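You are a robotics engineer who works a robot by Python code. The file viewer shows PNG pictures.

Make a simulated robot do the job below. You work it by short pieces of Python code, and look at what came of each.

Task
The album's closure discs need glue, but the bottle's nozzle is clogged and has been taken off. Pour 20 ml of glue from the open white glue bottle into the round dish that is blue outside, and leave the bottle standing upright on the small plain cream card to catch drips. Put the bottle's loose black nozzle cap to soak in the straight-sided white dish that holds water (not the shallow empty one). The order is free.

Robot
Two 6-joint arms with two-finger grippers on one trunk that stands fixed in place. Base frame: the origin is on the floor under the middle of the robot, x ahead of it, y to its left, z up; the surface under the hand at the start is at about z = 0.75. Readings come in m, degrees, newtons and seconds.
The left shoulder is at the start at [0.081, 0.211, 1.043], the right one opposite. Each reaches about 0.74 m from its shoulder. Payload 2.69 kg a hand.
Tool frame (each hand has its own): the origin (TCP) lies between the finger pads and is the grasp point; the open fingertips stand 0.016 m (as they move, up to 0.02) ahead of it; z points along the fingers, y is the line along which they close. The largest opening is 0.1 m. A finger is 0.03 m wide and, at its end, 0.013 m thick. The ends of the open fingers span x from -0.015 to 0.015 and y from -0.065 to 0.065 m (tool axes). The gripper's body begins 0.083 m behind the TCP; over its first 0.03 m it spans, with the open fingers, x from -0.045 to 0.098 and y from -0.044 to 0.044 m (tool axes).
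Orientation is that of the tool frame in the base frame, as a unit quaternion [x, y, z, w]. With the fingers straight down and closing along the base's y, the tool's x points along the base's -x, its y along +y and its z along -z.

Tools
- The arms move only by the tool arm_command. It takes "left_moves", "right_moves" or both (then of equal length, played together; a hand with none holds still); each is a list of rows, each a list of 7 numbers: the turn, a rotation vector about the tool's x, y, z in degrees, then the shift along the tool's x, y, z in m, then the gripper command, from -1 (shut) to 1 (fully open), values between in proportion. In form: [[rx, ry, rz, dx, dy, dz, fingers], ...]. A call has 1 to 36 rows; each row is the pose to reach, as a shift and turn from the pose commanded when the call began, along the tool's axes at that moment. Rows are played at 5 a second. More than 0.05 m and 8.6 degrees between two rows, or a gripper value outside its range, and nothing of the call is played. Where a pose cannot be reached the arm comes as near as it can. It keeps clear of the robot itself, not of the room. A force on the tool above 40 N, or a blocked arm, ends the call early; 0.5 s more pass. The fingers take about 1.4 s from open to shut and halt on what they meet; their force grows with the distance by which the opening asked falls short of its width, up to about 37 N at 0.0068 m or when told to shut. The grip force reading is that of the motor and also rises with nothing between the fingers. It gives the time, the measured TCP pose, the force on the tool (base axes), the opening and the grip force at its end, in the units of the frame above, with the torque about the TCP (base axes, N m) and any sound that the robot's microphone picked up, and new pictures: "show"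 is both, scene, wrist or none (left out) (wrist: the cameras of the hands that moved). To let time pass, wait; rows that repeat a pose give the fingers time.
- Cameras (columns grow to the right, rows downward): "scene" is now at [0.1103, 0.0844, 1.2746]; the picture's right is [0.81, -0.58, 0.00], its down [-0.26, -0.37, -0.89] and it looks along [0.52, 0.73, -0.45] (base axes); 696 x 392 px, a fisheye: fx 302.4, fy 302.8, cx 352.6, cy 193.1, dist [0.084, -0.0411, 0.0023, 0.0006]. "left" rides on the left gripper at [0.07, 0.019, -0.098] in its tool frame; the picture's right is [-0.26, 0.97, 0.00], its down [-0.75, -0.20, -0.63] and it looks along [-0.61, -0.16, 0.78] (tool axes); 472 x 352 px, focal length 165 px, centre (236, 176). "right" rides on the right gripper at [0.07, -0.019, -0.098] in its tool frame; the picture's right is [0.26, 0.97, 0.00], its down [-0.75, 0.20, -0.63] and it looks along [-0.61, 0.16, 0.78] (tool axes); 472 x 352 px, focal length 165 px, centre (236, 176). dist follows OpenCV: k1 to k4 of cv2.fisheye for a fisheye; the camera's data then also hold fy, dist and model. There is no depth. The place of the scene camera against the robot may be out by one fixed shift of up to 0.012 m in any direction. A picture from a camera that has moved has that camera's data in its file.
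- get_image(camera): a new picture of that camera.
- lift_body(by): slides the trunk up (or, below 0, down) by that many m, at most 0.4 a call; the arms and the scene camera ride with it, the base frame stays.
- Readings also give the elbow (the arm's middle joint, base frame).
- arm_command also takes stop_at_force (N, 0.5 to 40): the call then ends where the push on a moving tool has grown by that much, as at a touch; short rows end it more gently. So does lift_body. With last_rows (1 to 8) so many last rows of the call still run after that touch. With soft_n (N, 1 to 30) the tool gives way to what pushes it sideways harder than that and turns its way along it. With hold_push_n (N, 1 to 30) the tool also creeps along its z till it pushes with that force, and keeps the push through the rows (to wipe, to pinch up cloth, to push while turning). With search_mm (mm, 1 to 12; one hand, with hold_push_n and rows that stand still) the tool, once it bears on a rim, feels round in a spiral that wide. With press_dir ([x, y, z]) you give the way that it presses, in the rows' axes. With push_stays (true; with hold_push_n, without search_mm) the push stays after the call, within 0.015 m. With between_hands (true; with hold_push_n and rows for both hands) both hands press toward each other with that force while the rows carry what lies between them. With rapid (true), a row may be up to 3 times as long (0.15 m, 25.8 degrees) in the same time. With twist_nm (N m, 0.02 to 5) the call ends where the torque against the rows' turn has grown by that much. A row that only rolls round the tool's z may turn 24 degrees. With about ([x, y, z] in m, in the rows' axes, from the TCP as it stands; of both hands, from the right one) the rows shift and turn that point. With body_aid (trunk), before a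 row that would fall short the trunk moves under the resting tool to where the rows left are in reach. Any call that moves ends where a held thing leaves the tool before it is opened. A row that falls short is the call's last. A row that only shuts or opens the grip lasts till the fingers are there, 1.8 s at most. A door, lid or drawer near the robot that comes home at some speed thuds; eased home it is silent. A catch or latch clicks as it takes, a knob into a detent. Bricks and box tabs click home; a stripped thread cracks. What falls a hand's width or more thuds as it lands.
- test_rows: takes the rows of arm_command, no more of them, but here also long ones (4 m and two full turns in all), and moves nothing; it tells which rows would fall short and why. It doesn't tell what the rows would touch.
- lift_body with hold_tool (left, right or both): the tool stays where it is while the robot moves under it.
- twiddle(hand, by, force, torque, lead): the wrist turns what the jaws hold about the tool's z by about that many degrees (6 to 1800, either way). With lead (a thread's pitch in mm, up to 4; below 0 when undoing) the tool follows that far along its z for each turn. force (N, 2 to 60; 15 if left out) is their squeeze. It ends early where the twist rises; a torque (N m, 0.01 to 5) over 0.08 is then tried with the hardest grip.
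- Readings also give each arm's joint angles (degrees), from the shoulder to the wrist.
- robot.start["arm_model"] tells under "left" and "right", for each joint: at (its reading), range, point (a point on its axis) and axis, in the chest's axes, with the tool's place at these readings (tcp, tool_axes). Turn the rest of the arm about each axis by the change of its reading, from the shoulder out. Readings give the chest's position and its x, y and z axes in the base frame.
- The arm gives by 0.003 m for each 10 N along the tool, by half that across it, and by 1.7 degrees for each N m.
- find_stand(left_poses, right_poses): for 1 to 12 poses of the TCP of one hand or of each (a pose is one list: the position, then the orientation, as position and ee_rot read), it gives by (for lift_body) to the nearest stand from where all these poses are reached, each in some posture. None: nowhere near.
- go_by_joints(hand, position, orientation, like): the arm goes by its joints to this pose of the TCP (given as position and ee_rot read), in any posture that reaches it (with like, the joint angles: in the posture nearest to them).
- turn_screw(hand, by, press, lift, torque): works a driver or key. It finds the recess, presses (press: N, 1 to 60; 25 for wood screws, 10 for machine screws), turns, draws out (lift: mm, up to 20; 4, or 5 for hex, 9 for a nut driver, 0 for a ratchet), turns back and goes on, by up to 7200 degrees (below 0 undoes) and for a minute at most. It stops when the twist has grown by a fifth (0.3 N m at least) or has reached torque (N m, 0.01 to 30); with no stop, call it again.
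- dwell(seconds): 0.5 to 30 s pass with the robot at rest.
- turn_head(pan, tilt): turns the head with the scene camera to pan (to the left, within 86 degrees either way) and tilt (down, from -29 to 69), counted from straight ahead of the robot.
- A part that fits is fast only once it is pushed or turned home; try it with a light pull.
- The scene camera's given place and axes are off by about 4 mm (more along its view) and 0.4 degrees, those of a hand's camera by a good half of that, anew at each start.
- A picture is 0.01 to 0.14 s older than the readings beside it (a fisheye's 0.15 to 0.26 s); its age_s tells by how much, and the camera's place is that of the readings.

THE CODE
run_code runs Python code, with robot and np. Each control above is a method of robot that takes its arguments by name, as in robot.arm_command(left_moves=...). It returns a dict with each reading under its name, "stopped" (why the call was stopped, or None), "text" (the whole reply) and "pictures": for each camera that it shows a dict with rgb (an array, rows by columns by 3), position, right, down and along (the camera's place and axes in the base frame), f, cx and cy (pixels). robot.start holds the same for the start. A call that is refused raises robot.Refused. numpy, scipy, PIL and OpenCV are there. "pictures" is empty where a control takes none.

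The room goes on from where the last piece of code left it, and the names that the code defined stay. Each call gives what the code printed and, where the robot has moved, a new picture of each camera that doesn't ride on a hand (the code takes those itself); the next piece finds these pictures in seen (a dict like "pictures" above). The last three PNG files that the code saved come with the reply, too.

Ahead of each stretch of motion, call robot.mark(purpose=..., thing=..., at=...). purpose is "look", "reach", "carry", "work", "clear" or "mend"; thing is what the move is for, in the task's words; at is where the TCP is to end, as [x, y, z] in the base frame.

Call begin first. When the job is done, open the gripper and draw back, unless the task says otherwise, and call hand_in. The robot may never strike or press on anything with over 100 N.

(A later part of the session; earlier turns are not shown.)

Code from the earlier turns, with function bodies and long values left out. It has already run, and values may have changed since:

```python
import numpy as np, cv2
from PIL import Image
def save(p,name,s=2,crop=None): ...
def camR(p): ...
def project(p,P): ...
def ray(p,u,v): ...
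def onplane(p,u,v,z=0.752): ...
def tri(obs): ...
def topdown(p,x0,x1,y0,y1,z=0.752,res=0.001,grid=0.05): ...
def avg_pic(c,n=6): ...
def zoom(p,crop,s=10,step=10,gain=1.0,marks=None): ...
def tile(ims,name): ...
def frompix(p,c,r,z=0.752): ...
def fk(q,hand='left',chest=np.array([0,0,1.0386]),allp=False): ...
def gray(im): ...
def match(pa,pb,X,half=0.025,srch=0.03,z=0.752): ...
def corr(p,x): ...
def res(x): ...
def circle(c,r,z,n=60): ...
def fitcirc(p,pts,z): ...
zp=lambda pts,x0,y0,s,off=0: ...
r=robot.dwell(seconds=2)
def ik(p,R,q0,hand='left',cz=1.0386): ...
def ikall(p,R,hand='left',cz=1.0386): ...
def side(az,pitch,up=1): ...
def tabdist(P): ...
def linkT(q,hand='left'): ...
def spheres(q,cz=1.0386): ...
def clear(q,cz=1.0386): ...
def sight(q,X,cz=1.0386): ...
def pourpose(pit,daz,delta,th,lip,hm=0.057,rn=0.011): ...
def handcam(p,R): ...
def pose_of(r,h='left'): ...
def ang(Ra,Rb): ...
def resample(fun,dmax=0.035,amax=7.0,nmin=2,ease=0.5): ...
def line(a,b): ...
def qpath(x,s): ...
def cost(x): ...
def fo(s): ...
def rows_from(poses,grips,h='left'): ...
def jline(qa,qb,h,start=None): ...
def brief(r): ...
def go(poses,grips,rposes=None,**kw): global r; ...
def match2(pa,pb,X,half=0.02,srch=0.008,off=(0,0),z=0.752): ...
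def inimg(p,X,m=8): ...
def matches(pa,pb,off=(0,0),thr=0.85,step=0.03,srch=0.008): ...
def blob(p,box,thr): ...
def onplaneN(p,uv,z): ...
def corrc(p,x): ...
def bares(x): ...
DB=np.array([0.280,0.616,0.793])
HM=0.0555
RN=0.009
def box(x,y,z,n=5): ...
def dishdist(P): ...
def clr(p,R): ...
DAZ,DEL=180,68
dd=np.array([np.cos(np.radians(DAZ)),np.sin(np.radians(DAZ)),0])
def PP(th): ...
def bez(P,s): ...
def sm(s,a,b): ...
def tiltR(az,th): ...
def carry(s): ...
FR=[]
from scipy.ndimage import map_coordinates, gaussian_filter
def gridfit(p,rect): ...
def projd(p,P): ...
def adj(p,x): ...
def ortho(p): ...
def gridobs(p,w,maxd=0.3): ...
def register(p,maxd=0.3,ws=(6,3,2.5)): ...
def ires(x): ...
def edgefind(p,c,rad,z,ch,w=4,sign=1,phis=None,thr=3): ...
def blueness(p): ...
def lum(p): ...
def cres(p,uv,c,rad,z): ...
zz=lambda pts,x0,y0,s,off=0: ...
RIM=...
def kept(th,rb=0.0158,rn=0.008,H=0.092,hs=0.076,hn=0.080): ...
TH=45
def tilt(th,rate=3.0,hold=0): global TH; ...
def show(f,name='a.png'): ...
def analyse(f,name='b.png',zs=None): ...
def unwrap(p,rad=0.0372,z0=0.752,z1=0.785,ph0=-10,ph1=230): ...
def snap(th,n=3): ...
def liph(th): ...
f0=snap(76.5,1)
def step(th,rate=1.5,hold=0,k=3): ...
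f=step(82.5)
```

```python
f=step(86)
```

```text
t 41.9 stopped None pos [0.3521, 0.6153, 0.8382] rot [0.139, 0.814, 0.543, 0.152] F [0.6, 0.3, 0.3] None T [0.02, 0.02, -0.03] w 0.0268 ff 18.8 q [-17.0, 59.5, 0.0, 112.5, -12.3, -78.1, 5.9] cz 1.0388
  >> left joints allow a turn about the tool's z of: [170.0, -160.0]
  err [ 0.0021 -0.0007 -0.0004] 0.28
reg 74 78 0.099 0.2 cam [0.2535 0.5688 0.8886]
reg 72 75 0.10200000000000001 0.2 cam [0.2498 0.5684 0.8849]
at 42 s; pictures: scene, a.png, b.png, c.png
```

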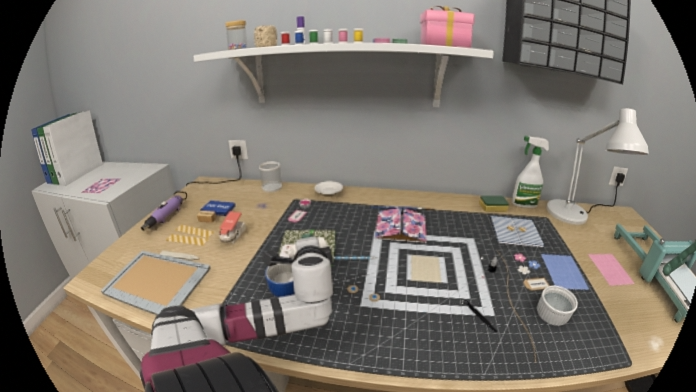

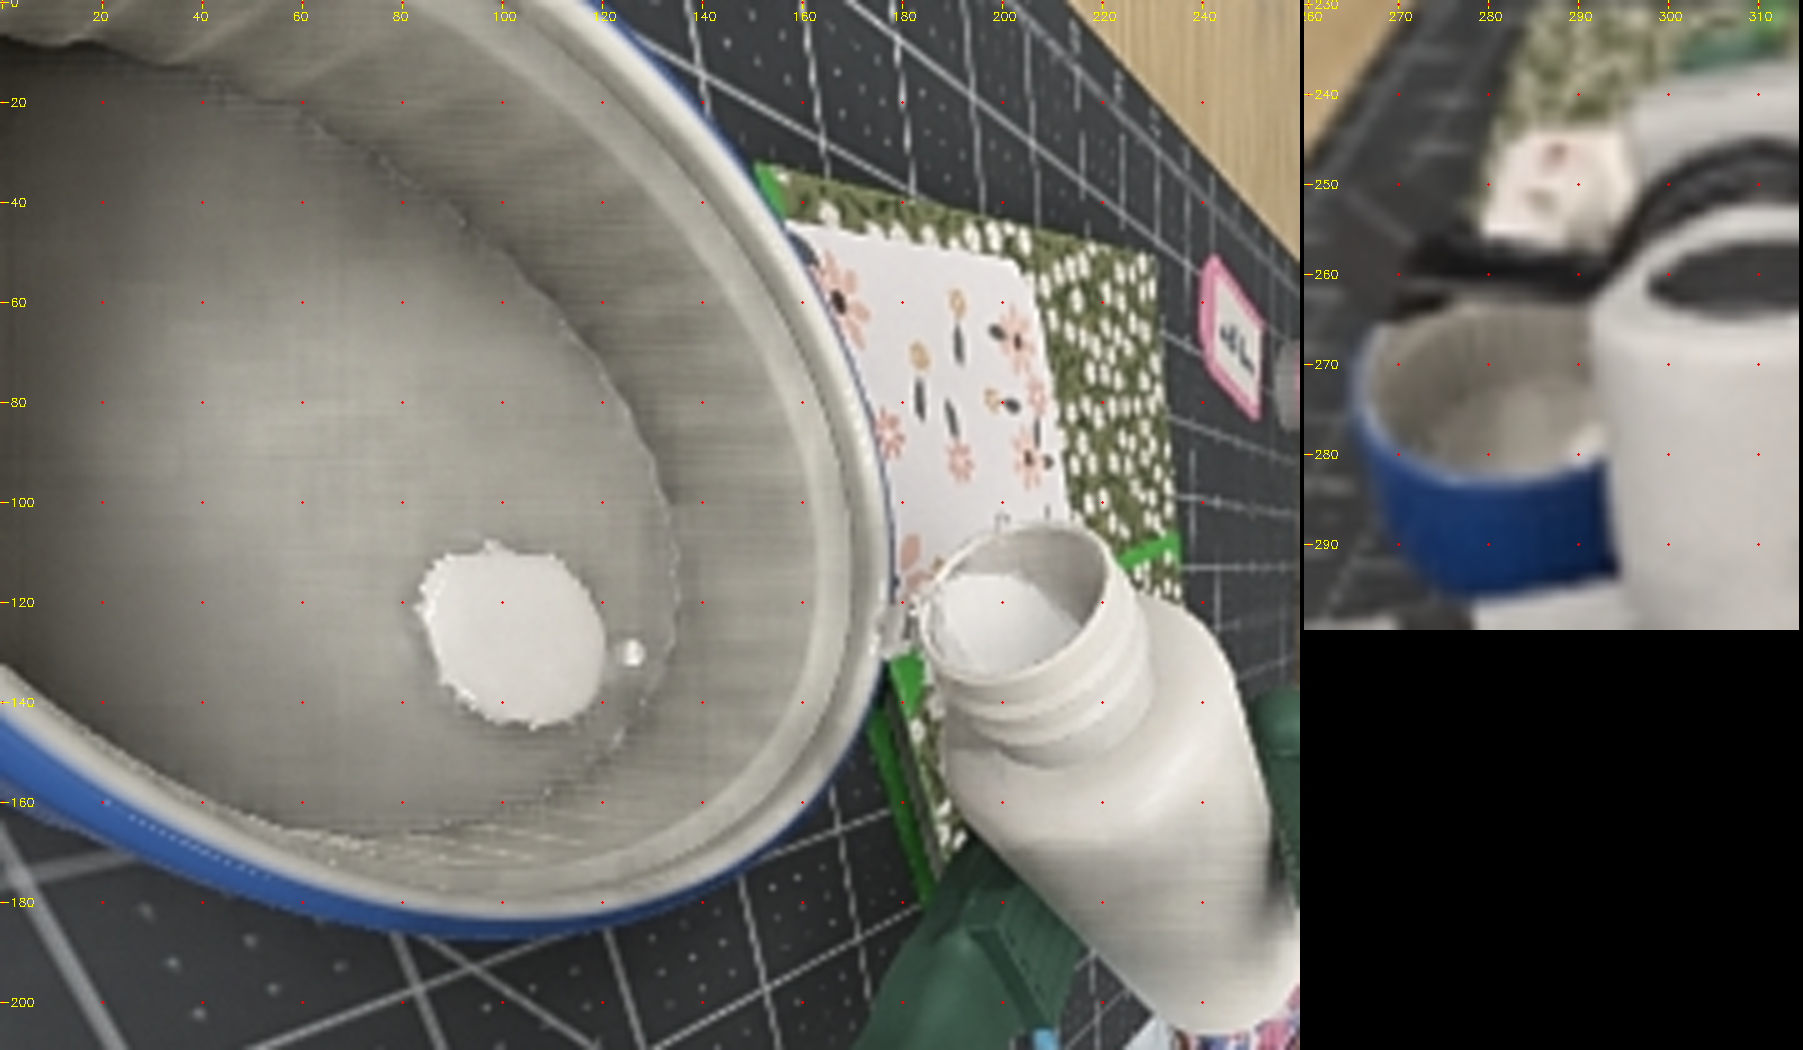

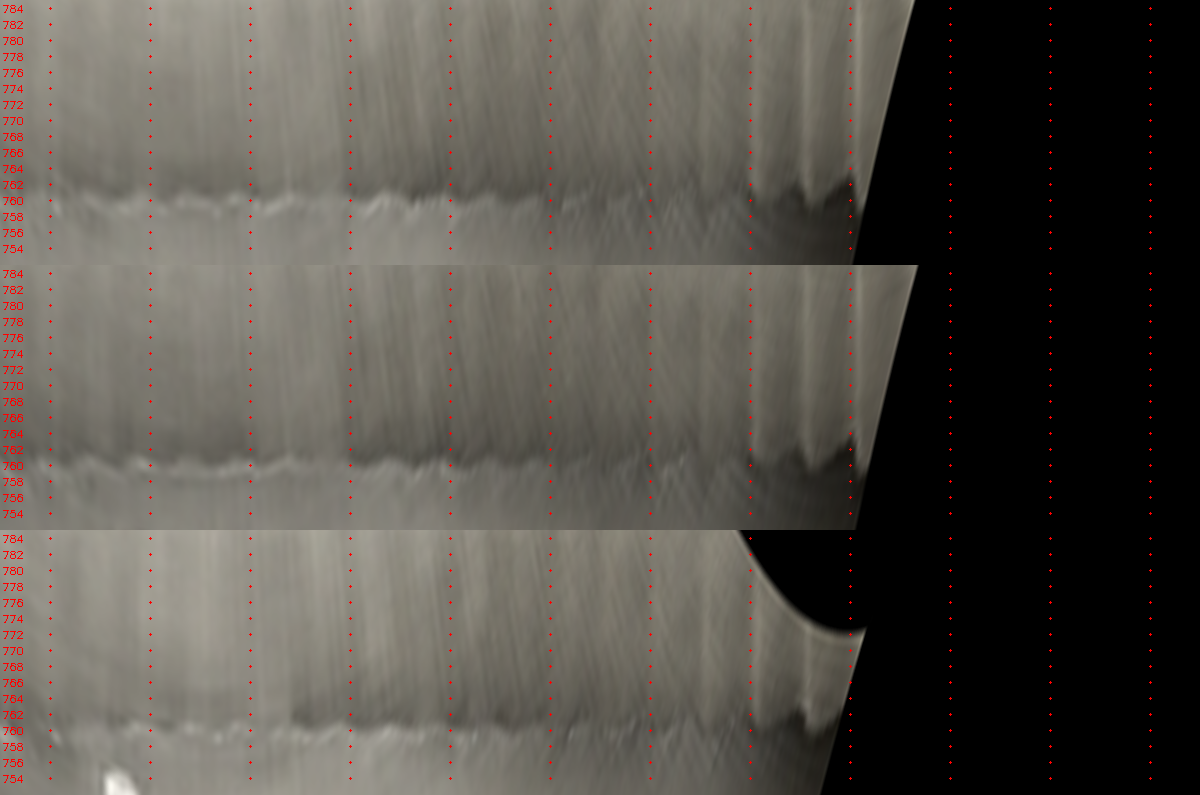

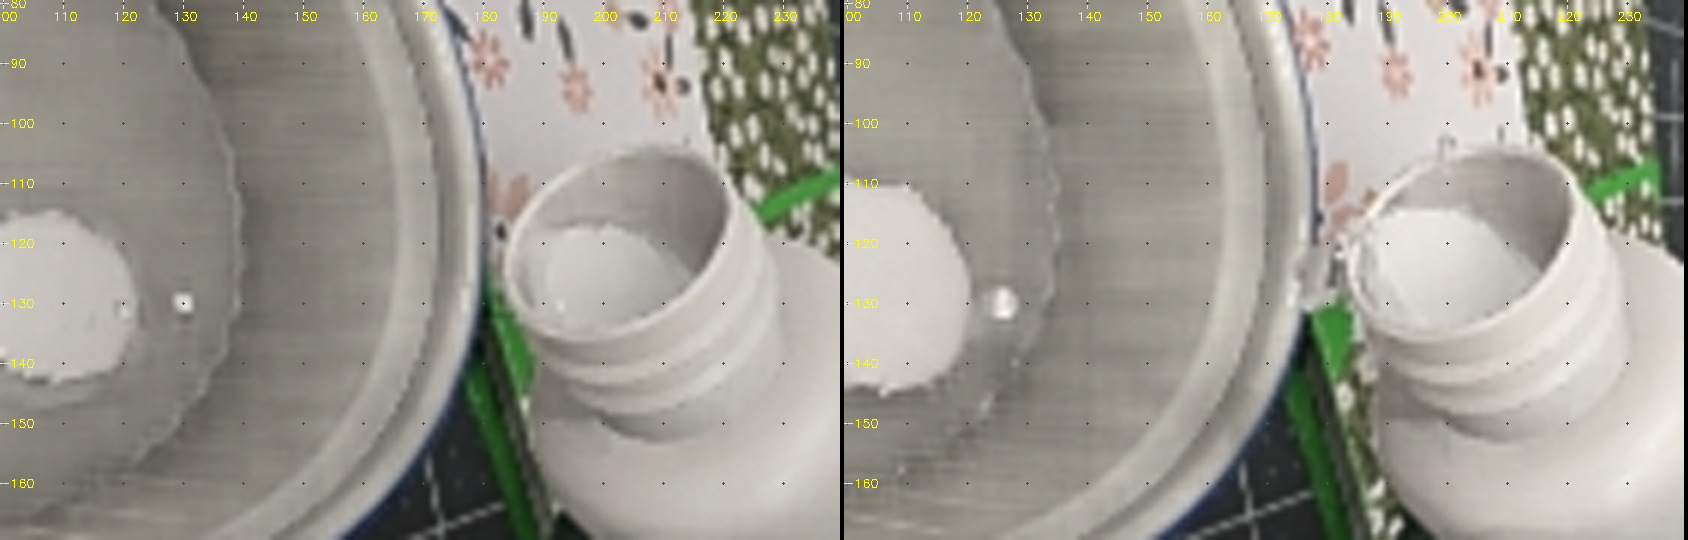

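```python
f=snap(86,1); p=analyse(f); show(f)
def floorview(p,z=0.763,name=None):
    rs=0.0002; xs=np.arange(RIM[0]+0.05,RIM[0]-0.05,-rs); ys=np.arange(RIM[1]+0.05,RIM[1]-0.05,-rs); X,Y=np.meshgrid(xs,ys,indexing='ij')
    uv=projd(p,np.c_[X.ravel(),Y.ravel(),np.full(X.size,z)]).astype(np.float32)
    im=cv2.remap(p['rgb'],uv[:,0].reshape(X.shape),uv[:,1].reshape(X.shape),cv2.INTER_CUBIC).copy()
    for rr in (0.01,0.02,0.03,0.0372):
        for a in np.arange(0,6.28,0.2618): cv2.circle(im,(int(250+rr/rs*np.cos(a)),int(250+rr/rs*np.sin(a))),1,(255,0,0),-1)
    return im
tile([floorview(g['P']) for g in FR[-3:]],'b.png')
```

```text
reg 71 76 0.096 0.2 cam [0.2496 0.5684 0.8847]
at 45 s; pictures: a.png, b.png
```

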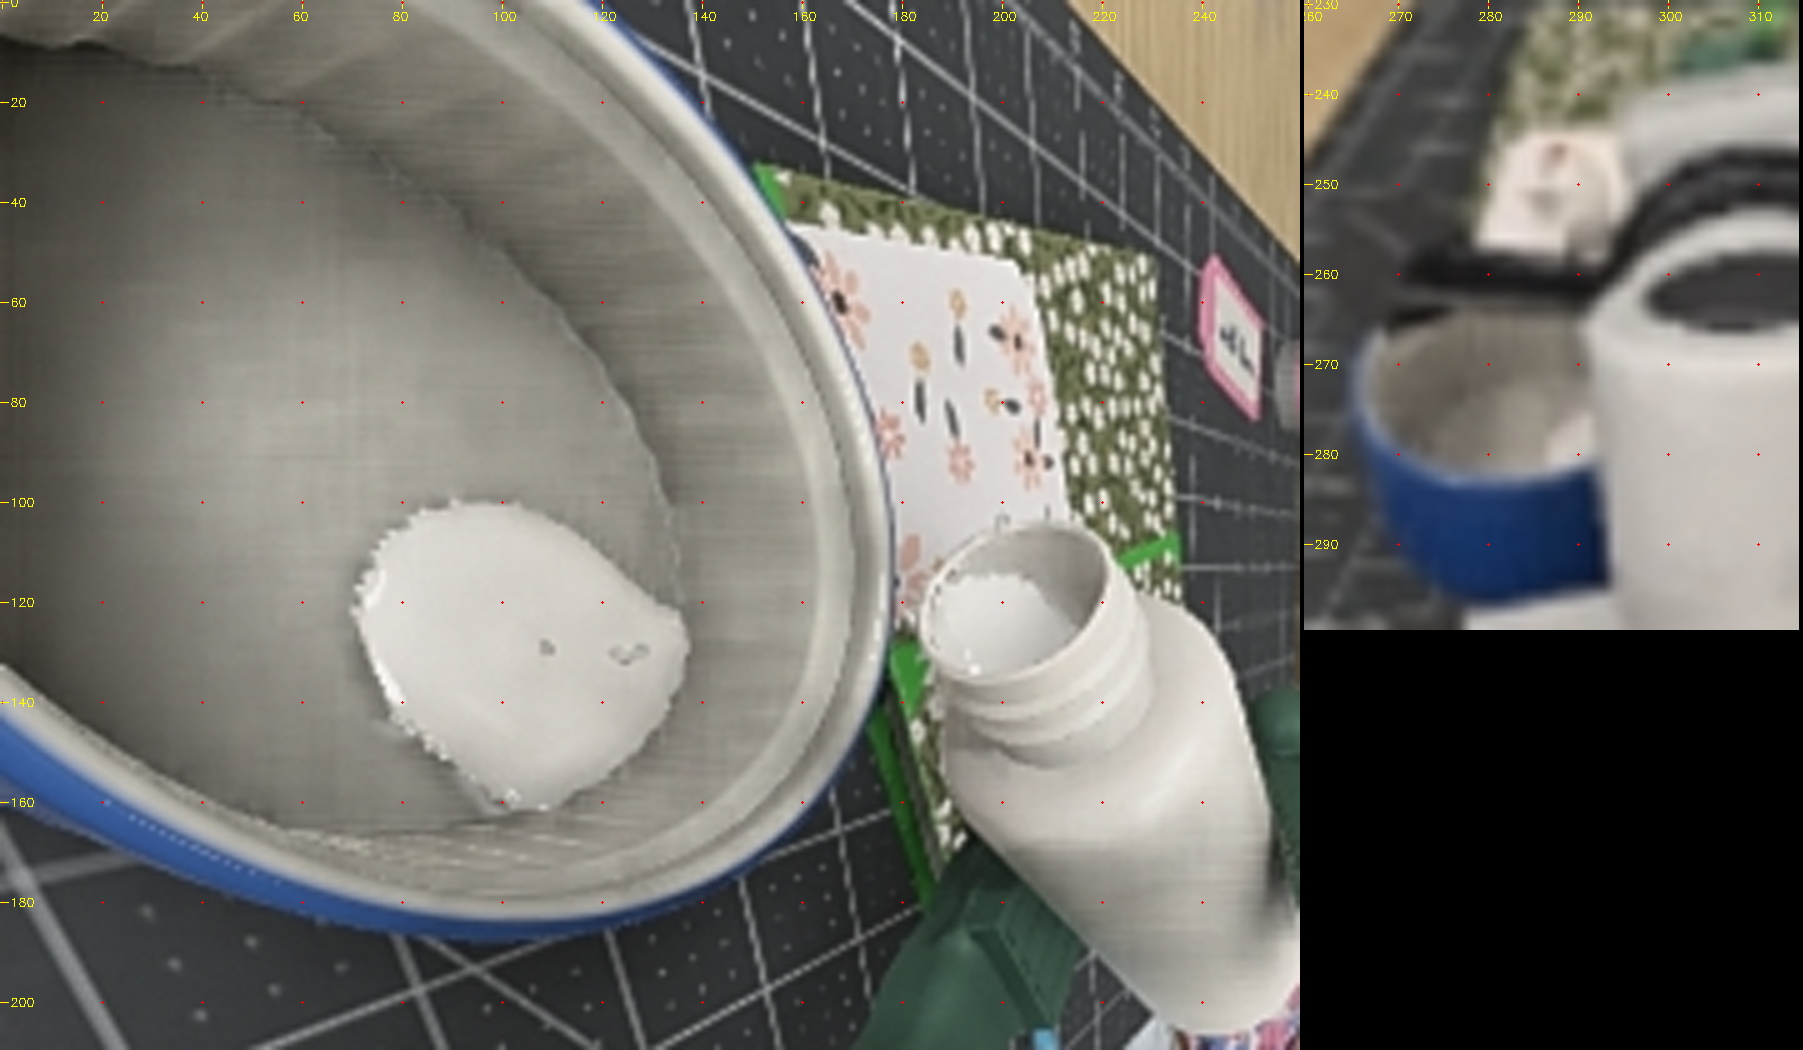

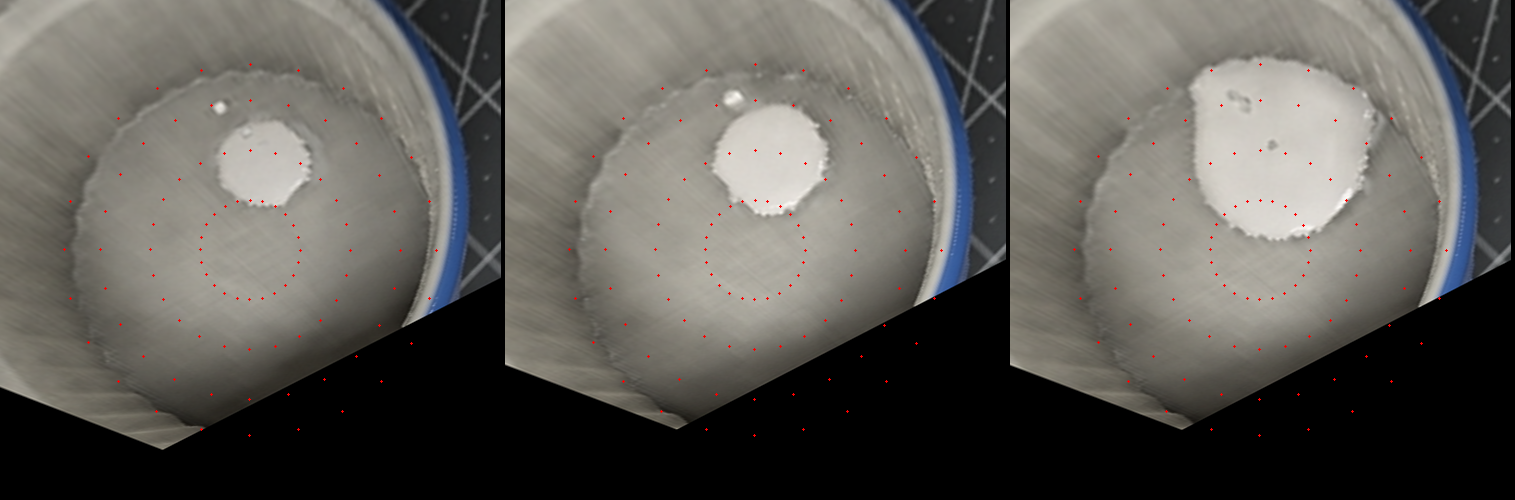

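```python
def lipx(th): return np.interp(th,[86,89],[0.014,0.011])
def PP(th): return pourpose(25,DAZ,DEL,th,DB-lipx(th)*dd+[0,0,liph(th)],HM,RN)
def report(k=3):
    for g in FR[-k:]:
        if 'P' not in g: analyse(g)
    show(FR[-1])
    Image.fromarray(np.concatenate([unwrap(g['P'],z1=0.776,ph0=-30,ph1=190) for g in FR[-k:]],0)).save('b.png')
    tile([floorview(g['P'],0.764) for g in FR[-k:]],'c.png')
snap(86,1); tilt(89,1.0); snap(89,3); report()
```

```text
t 48.7 stopped None pos [0.3482, 0.616, 0.842] rot [0.126, 0.811, 0.545, 0.172] F [-0.4, 0.3, 0.1] None T [-0.01, 0.01, 0.02] w 0.0268 ff 18.6 q [-19.2, 60.5, 0.0, 113.2, -13.6, -76.8, 10.5] cz 1.0388
  >> left joints allow a turn about the tool's z of: [180.0, -160.0]
  err [0.0016 0.     0.0009] 0.05
reg 70 76 0.096 0.195 cam [0.2496 0.5684 0.8847]
reg 77 74 0.10200000000000001 0.205 cam [0.2437 0.5679 0.8824]
at 49 s; pictures: scene, a.png, b.png, c.png
```

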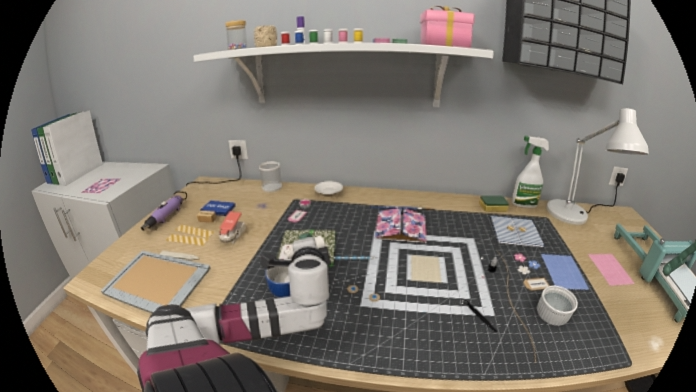

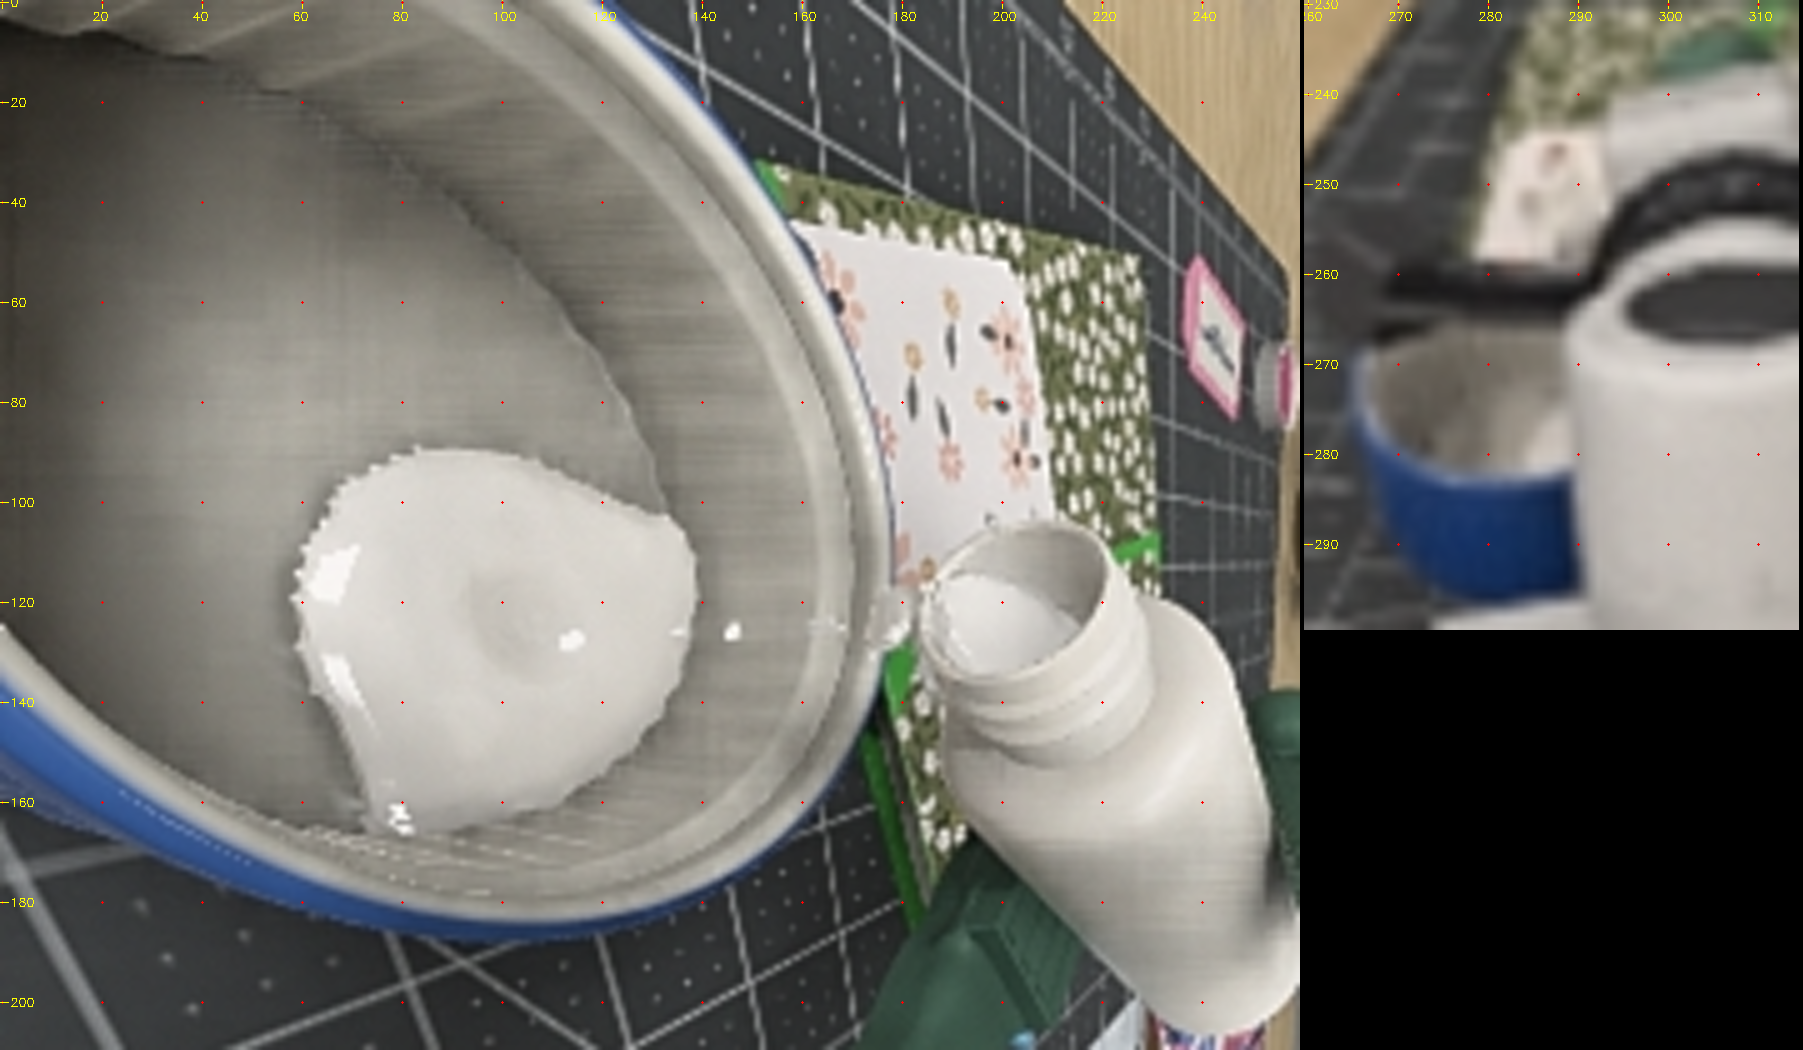

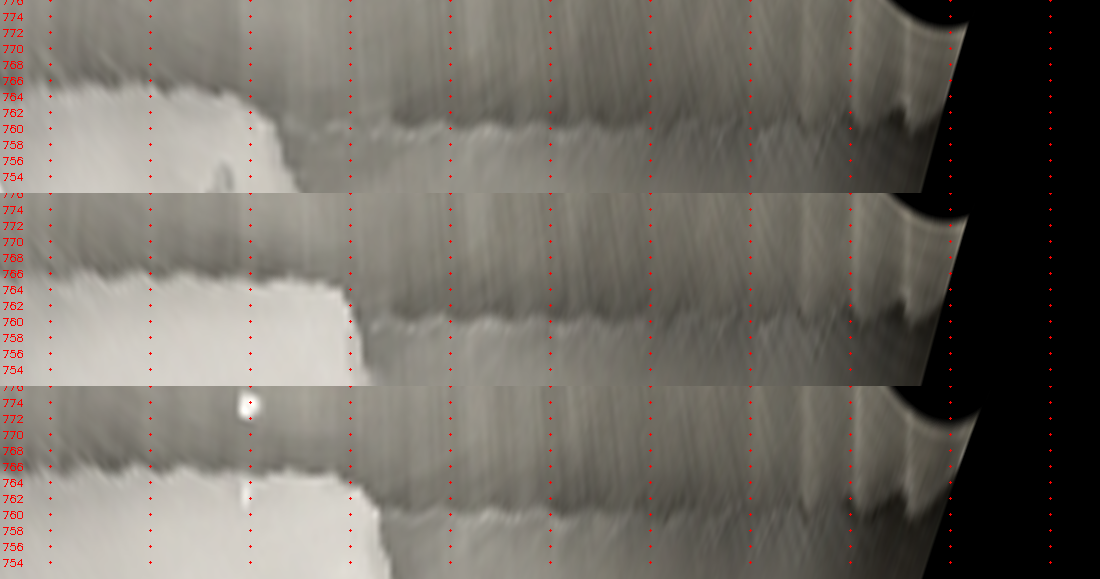

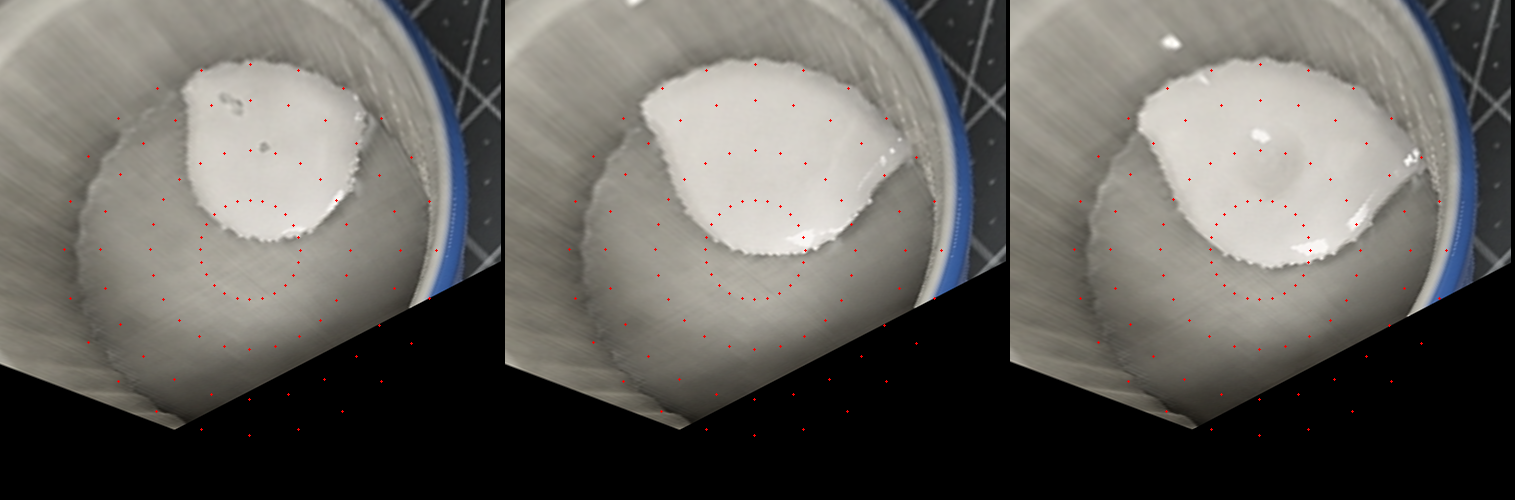

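```python
def puddle(f,z=0.7635):
    p=f['P']; rs=0.0002; xs=np.arange(0.05,-0.05,-rs); X,Y=np.meshgrid(xs,xs,indexing='ij')
    uv=projd(p,np.c_[RIM[0]+X.ravel(),RIM[1]+Y.ravel(),np.full(X.size,z)]).astype(np.float32)
    im=cv2.remap(p['rgb'],uv[:,0].reshape(X.shape),uv[:,1].reshape(X.shape),cv2.INTER_LINEAR)
    mk=np.zeros(X.shape,np.int32); R_=np.hypot(X,Y); b=cv2.GaussianBlur(im[...,2].astype(np.float32),(0,0),2); ref=np.median(b[np.hypot(X-0.02,Y)<0.006])
    mk[(R_>0.041)]=1; mk[(b<0.62*ref)]=1; mk[(b<0.8*ref)&(np.hypot(X-0.0,Y-0.01)<0.02)]=1; mk[(b>0.9*ref)&(R_<0.036)]=2
    w=cv2.watershed(cv2.GaussianBlur(im,(0,0),1.5),mk)==2; f['area']=w.sum()*0.04; return w
def walllevel(f,ph0=0,ph1=110,rad=0.0372):
    p=f['P']; ph=np.radians(np.arange(ph0,ph1,0.5)); z=np.arange(0.757,0.774,0.00005); PH,Z=np.meshgrid(ph,z)
    uv=projd(p,np.c_[RIM[0]+rad*np.cos(PH.ravel()),RIM[1]+rad*np.sin(PH.ravel()),Z.ravel()])
    b=map_coordinates(gaussian_filter(gray(p['rgb']),0.6),[uv[:,1],uv[:,0]],order=3,mode='nearest').reshape(Z.shape)
    g=-np.gradient(b,axis=0); zz_=z[g.argmax(0)]*1000
    return [round(float(np.median(zz_[i:i+20])),1) for i in range(0,len(ph),20)]
snap(89,1); report()
for g in FR[-10:]:
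    if 'P' in g:
        if g['th']>=86: puddle(g)
        print(g['th'],round(g.get('area',0)),walllevel(g))
```

```text
reg 76 78 0.108 0.2 cam [0.2438 0.568  0.8824]
79.5 0 [759.9, 761.3, 761.0, 760.9, 760.7, 760.1, 760.2, 760.1, 760.2, 760.0, 760.1]
79.5 0 [760.3, 760.0, 760.7, 760.9, 760.5, 760.5, 760.2, 760.1, 760.0, 759.9, 760.4]
82.5 0 [760.7, 760.2, 760.5, 760.5, 760.2, 760.6, 760.4, 760.3, 760.2, 759.8, 760.0]
82.5 0 [760.7, 760.6, 760.4, 760.1, 760.6, 760.5, 760.1, 760.2, 760.1, 760.0, 760.3]
86 365 [760.4, 760.5, 760.4, 760.7, 760.4, 760.3, 760.1, 760.4, 760.2, 760.2, 759.9]
86 1051 [764.9, 764.1, 761.4, 760.8, 760.3, 760.4, 760.2, 760.3, 760.1, 760.0, 760.0]
86 1458 [765.6, 765.3, 765.1, 764.6, 760.2, 760.4, 760.2, 760.3, 760.1, 760.1, 760.3]
89 1659 [765.4, 765.0, 765.1, 764.8, 760.9, 760.5, 760.3, 760.5, 760.0, 760.1, 759.9]
89 2297 [765.6, 765.1, 765.2, 765.0, 764.3, 764.2, 760.8, 760.4, 760.2, 759.9, 759.8]
at 52 s; pictures: a.png, b.png, c.png
```

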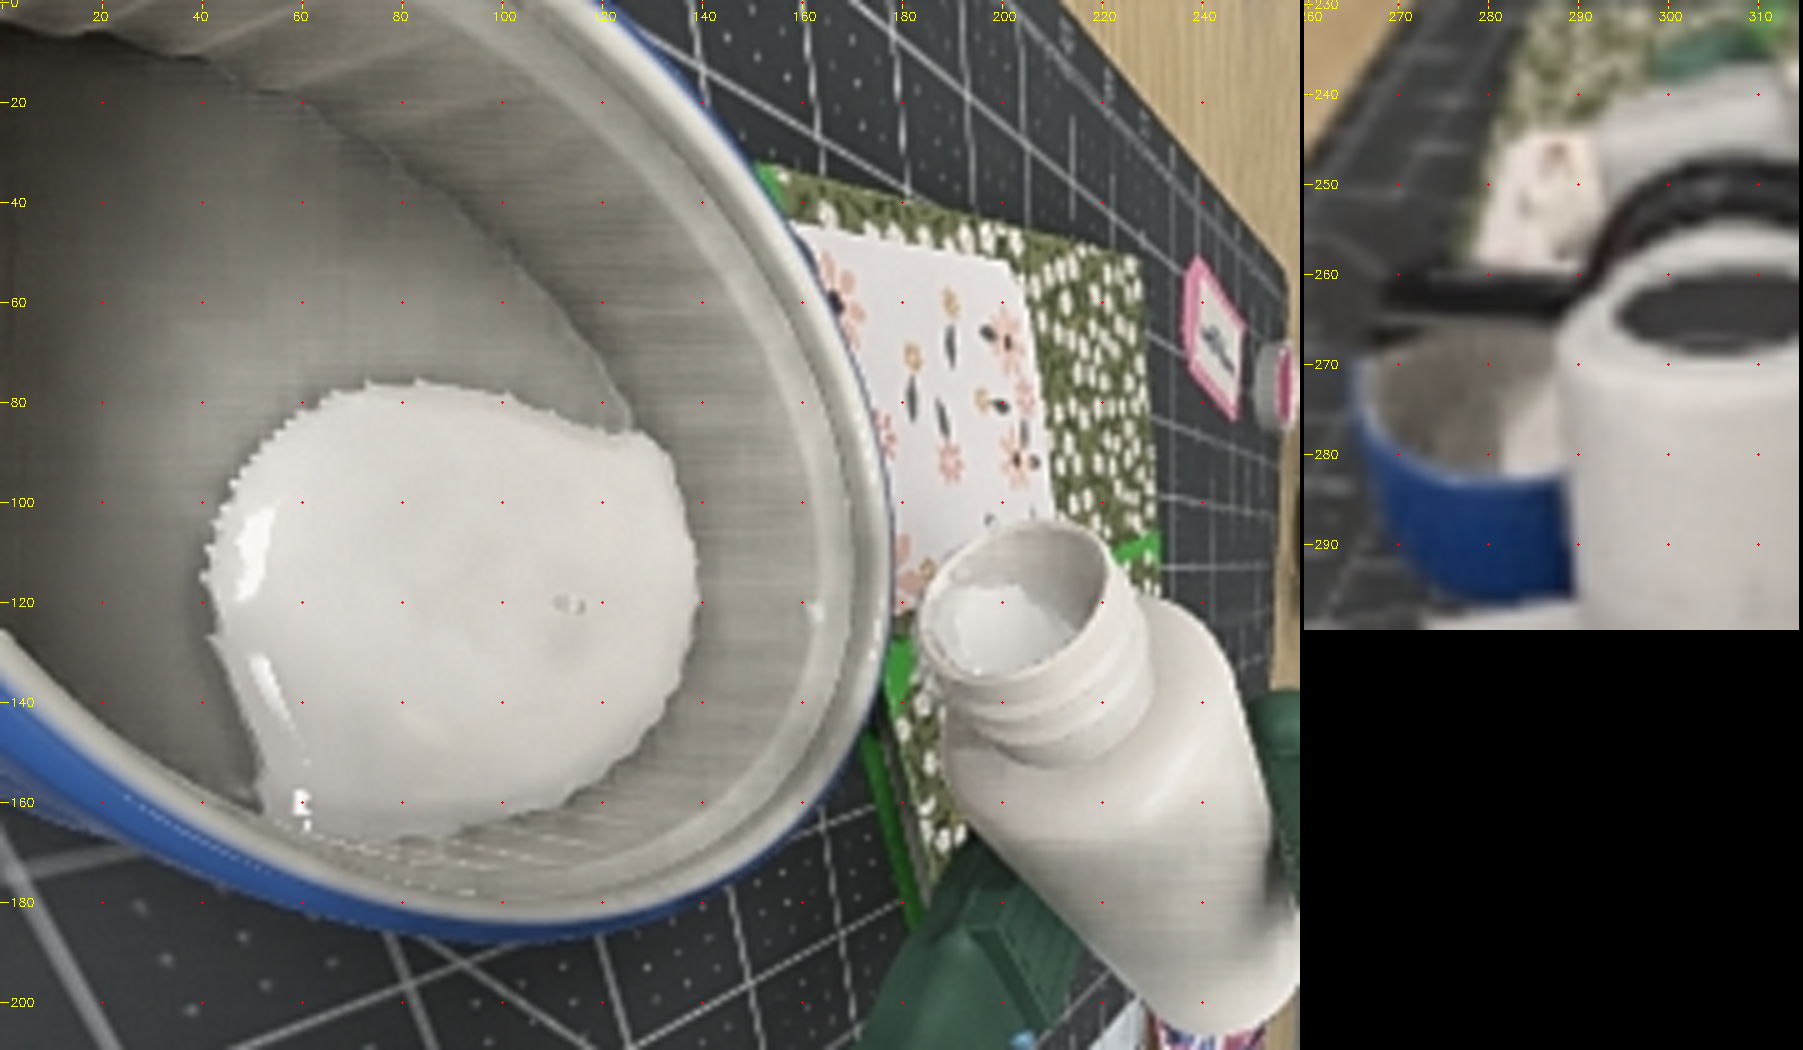

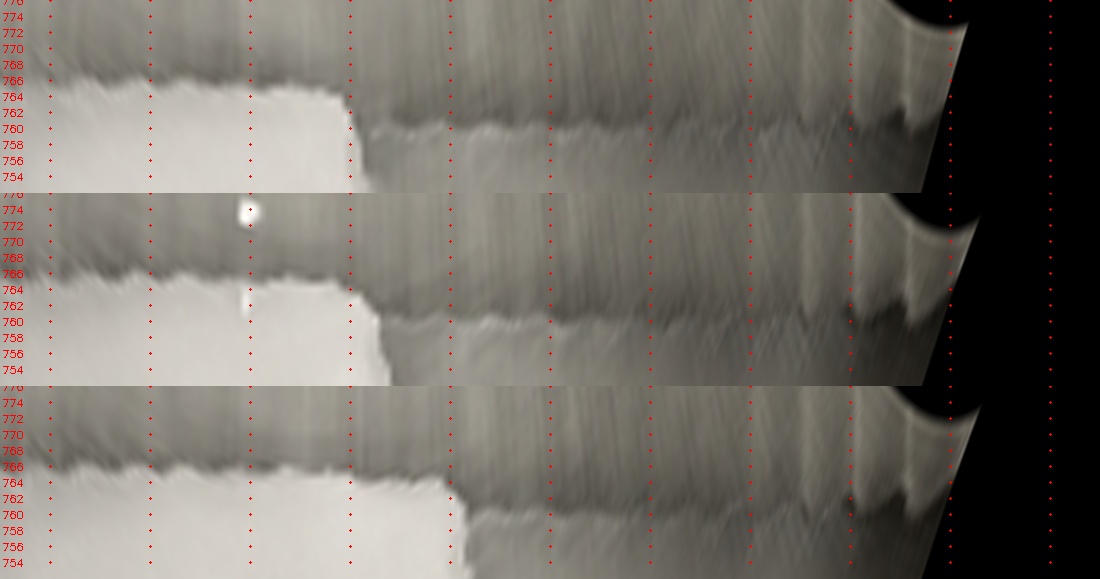

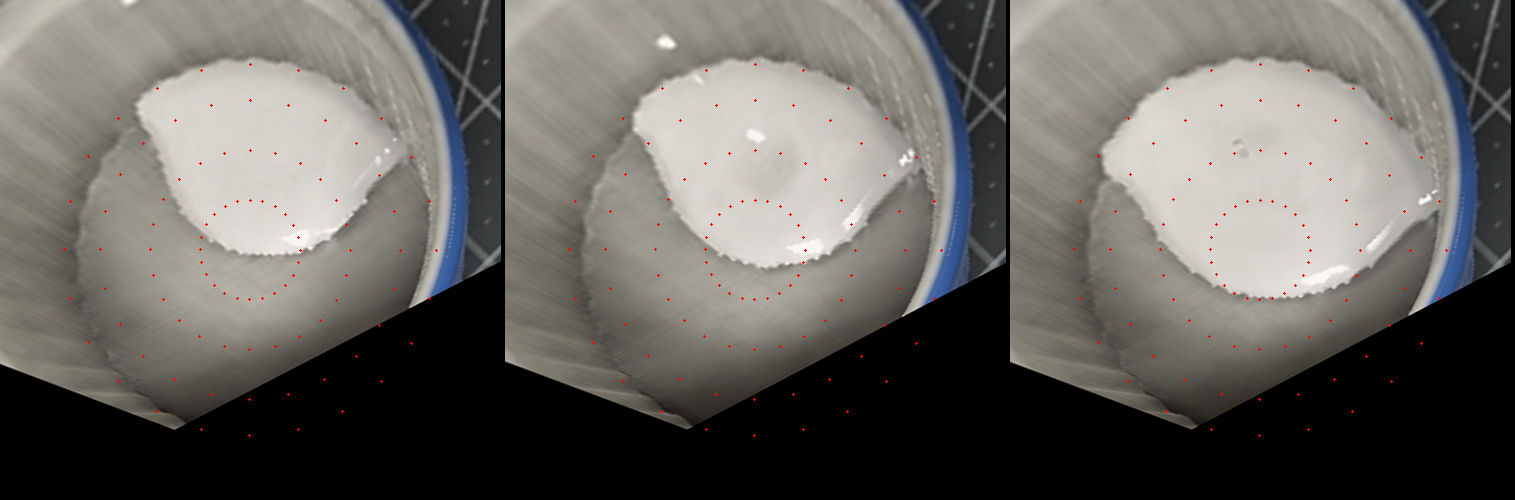

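```python
def rep2(k=3):
    report(k)
    for g in FR[-k:]: puddle(g); print(g['th'],round(g['area']),walllevel(g))
snap(89,1); tilt(92,1.0); snap(92,3); rep2()
```

```text
t 55.7 stopped None pos [0.3468, 0.6144, 0.845] rot [0.11, 0.806, 0.548, 0.194] F [0.2, -0.3, 0.0] None T [0.0, -0.03, 0.0] w 0.0268 ff 18.5 q [-20.3, 61.1, 0.0, 113.2, -15.0, -75.4, 14.7] cz 1.0388
  >> left joints allow a turn about the tool's z of: [180.0, -150.0]
  err [ 0.0006 -0.0016  0.0011] 0.18
reg 76 76 0.105 0.2 cam [0.2438 0.568  0.8824]
reg 81 75 0.10200000000000001 0.195 cam [0.2413 0.5681 0.8798]
89 2297 [765.6, 765.1, 765.2, 765.0, 764.3, 764.2, 760.8, 760.4, 760.2, 759.9, 759.8]
89 2664 [765.4, 765.1, 765.1, 765.0, 764.4, 765.4, 764.8, 761.2, 760.2, 759.9, 759.9]
92 2800 [765.5, 765.2, 765.1, 765.2, 764.3, 765.3, 765.0, 764.2, 760.0, 759.8, 759.5]
at 56 s; pictures: scene, a.png, b.png, c.png
```

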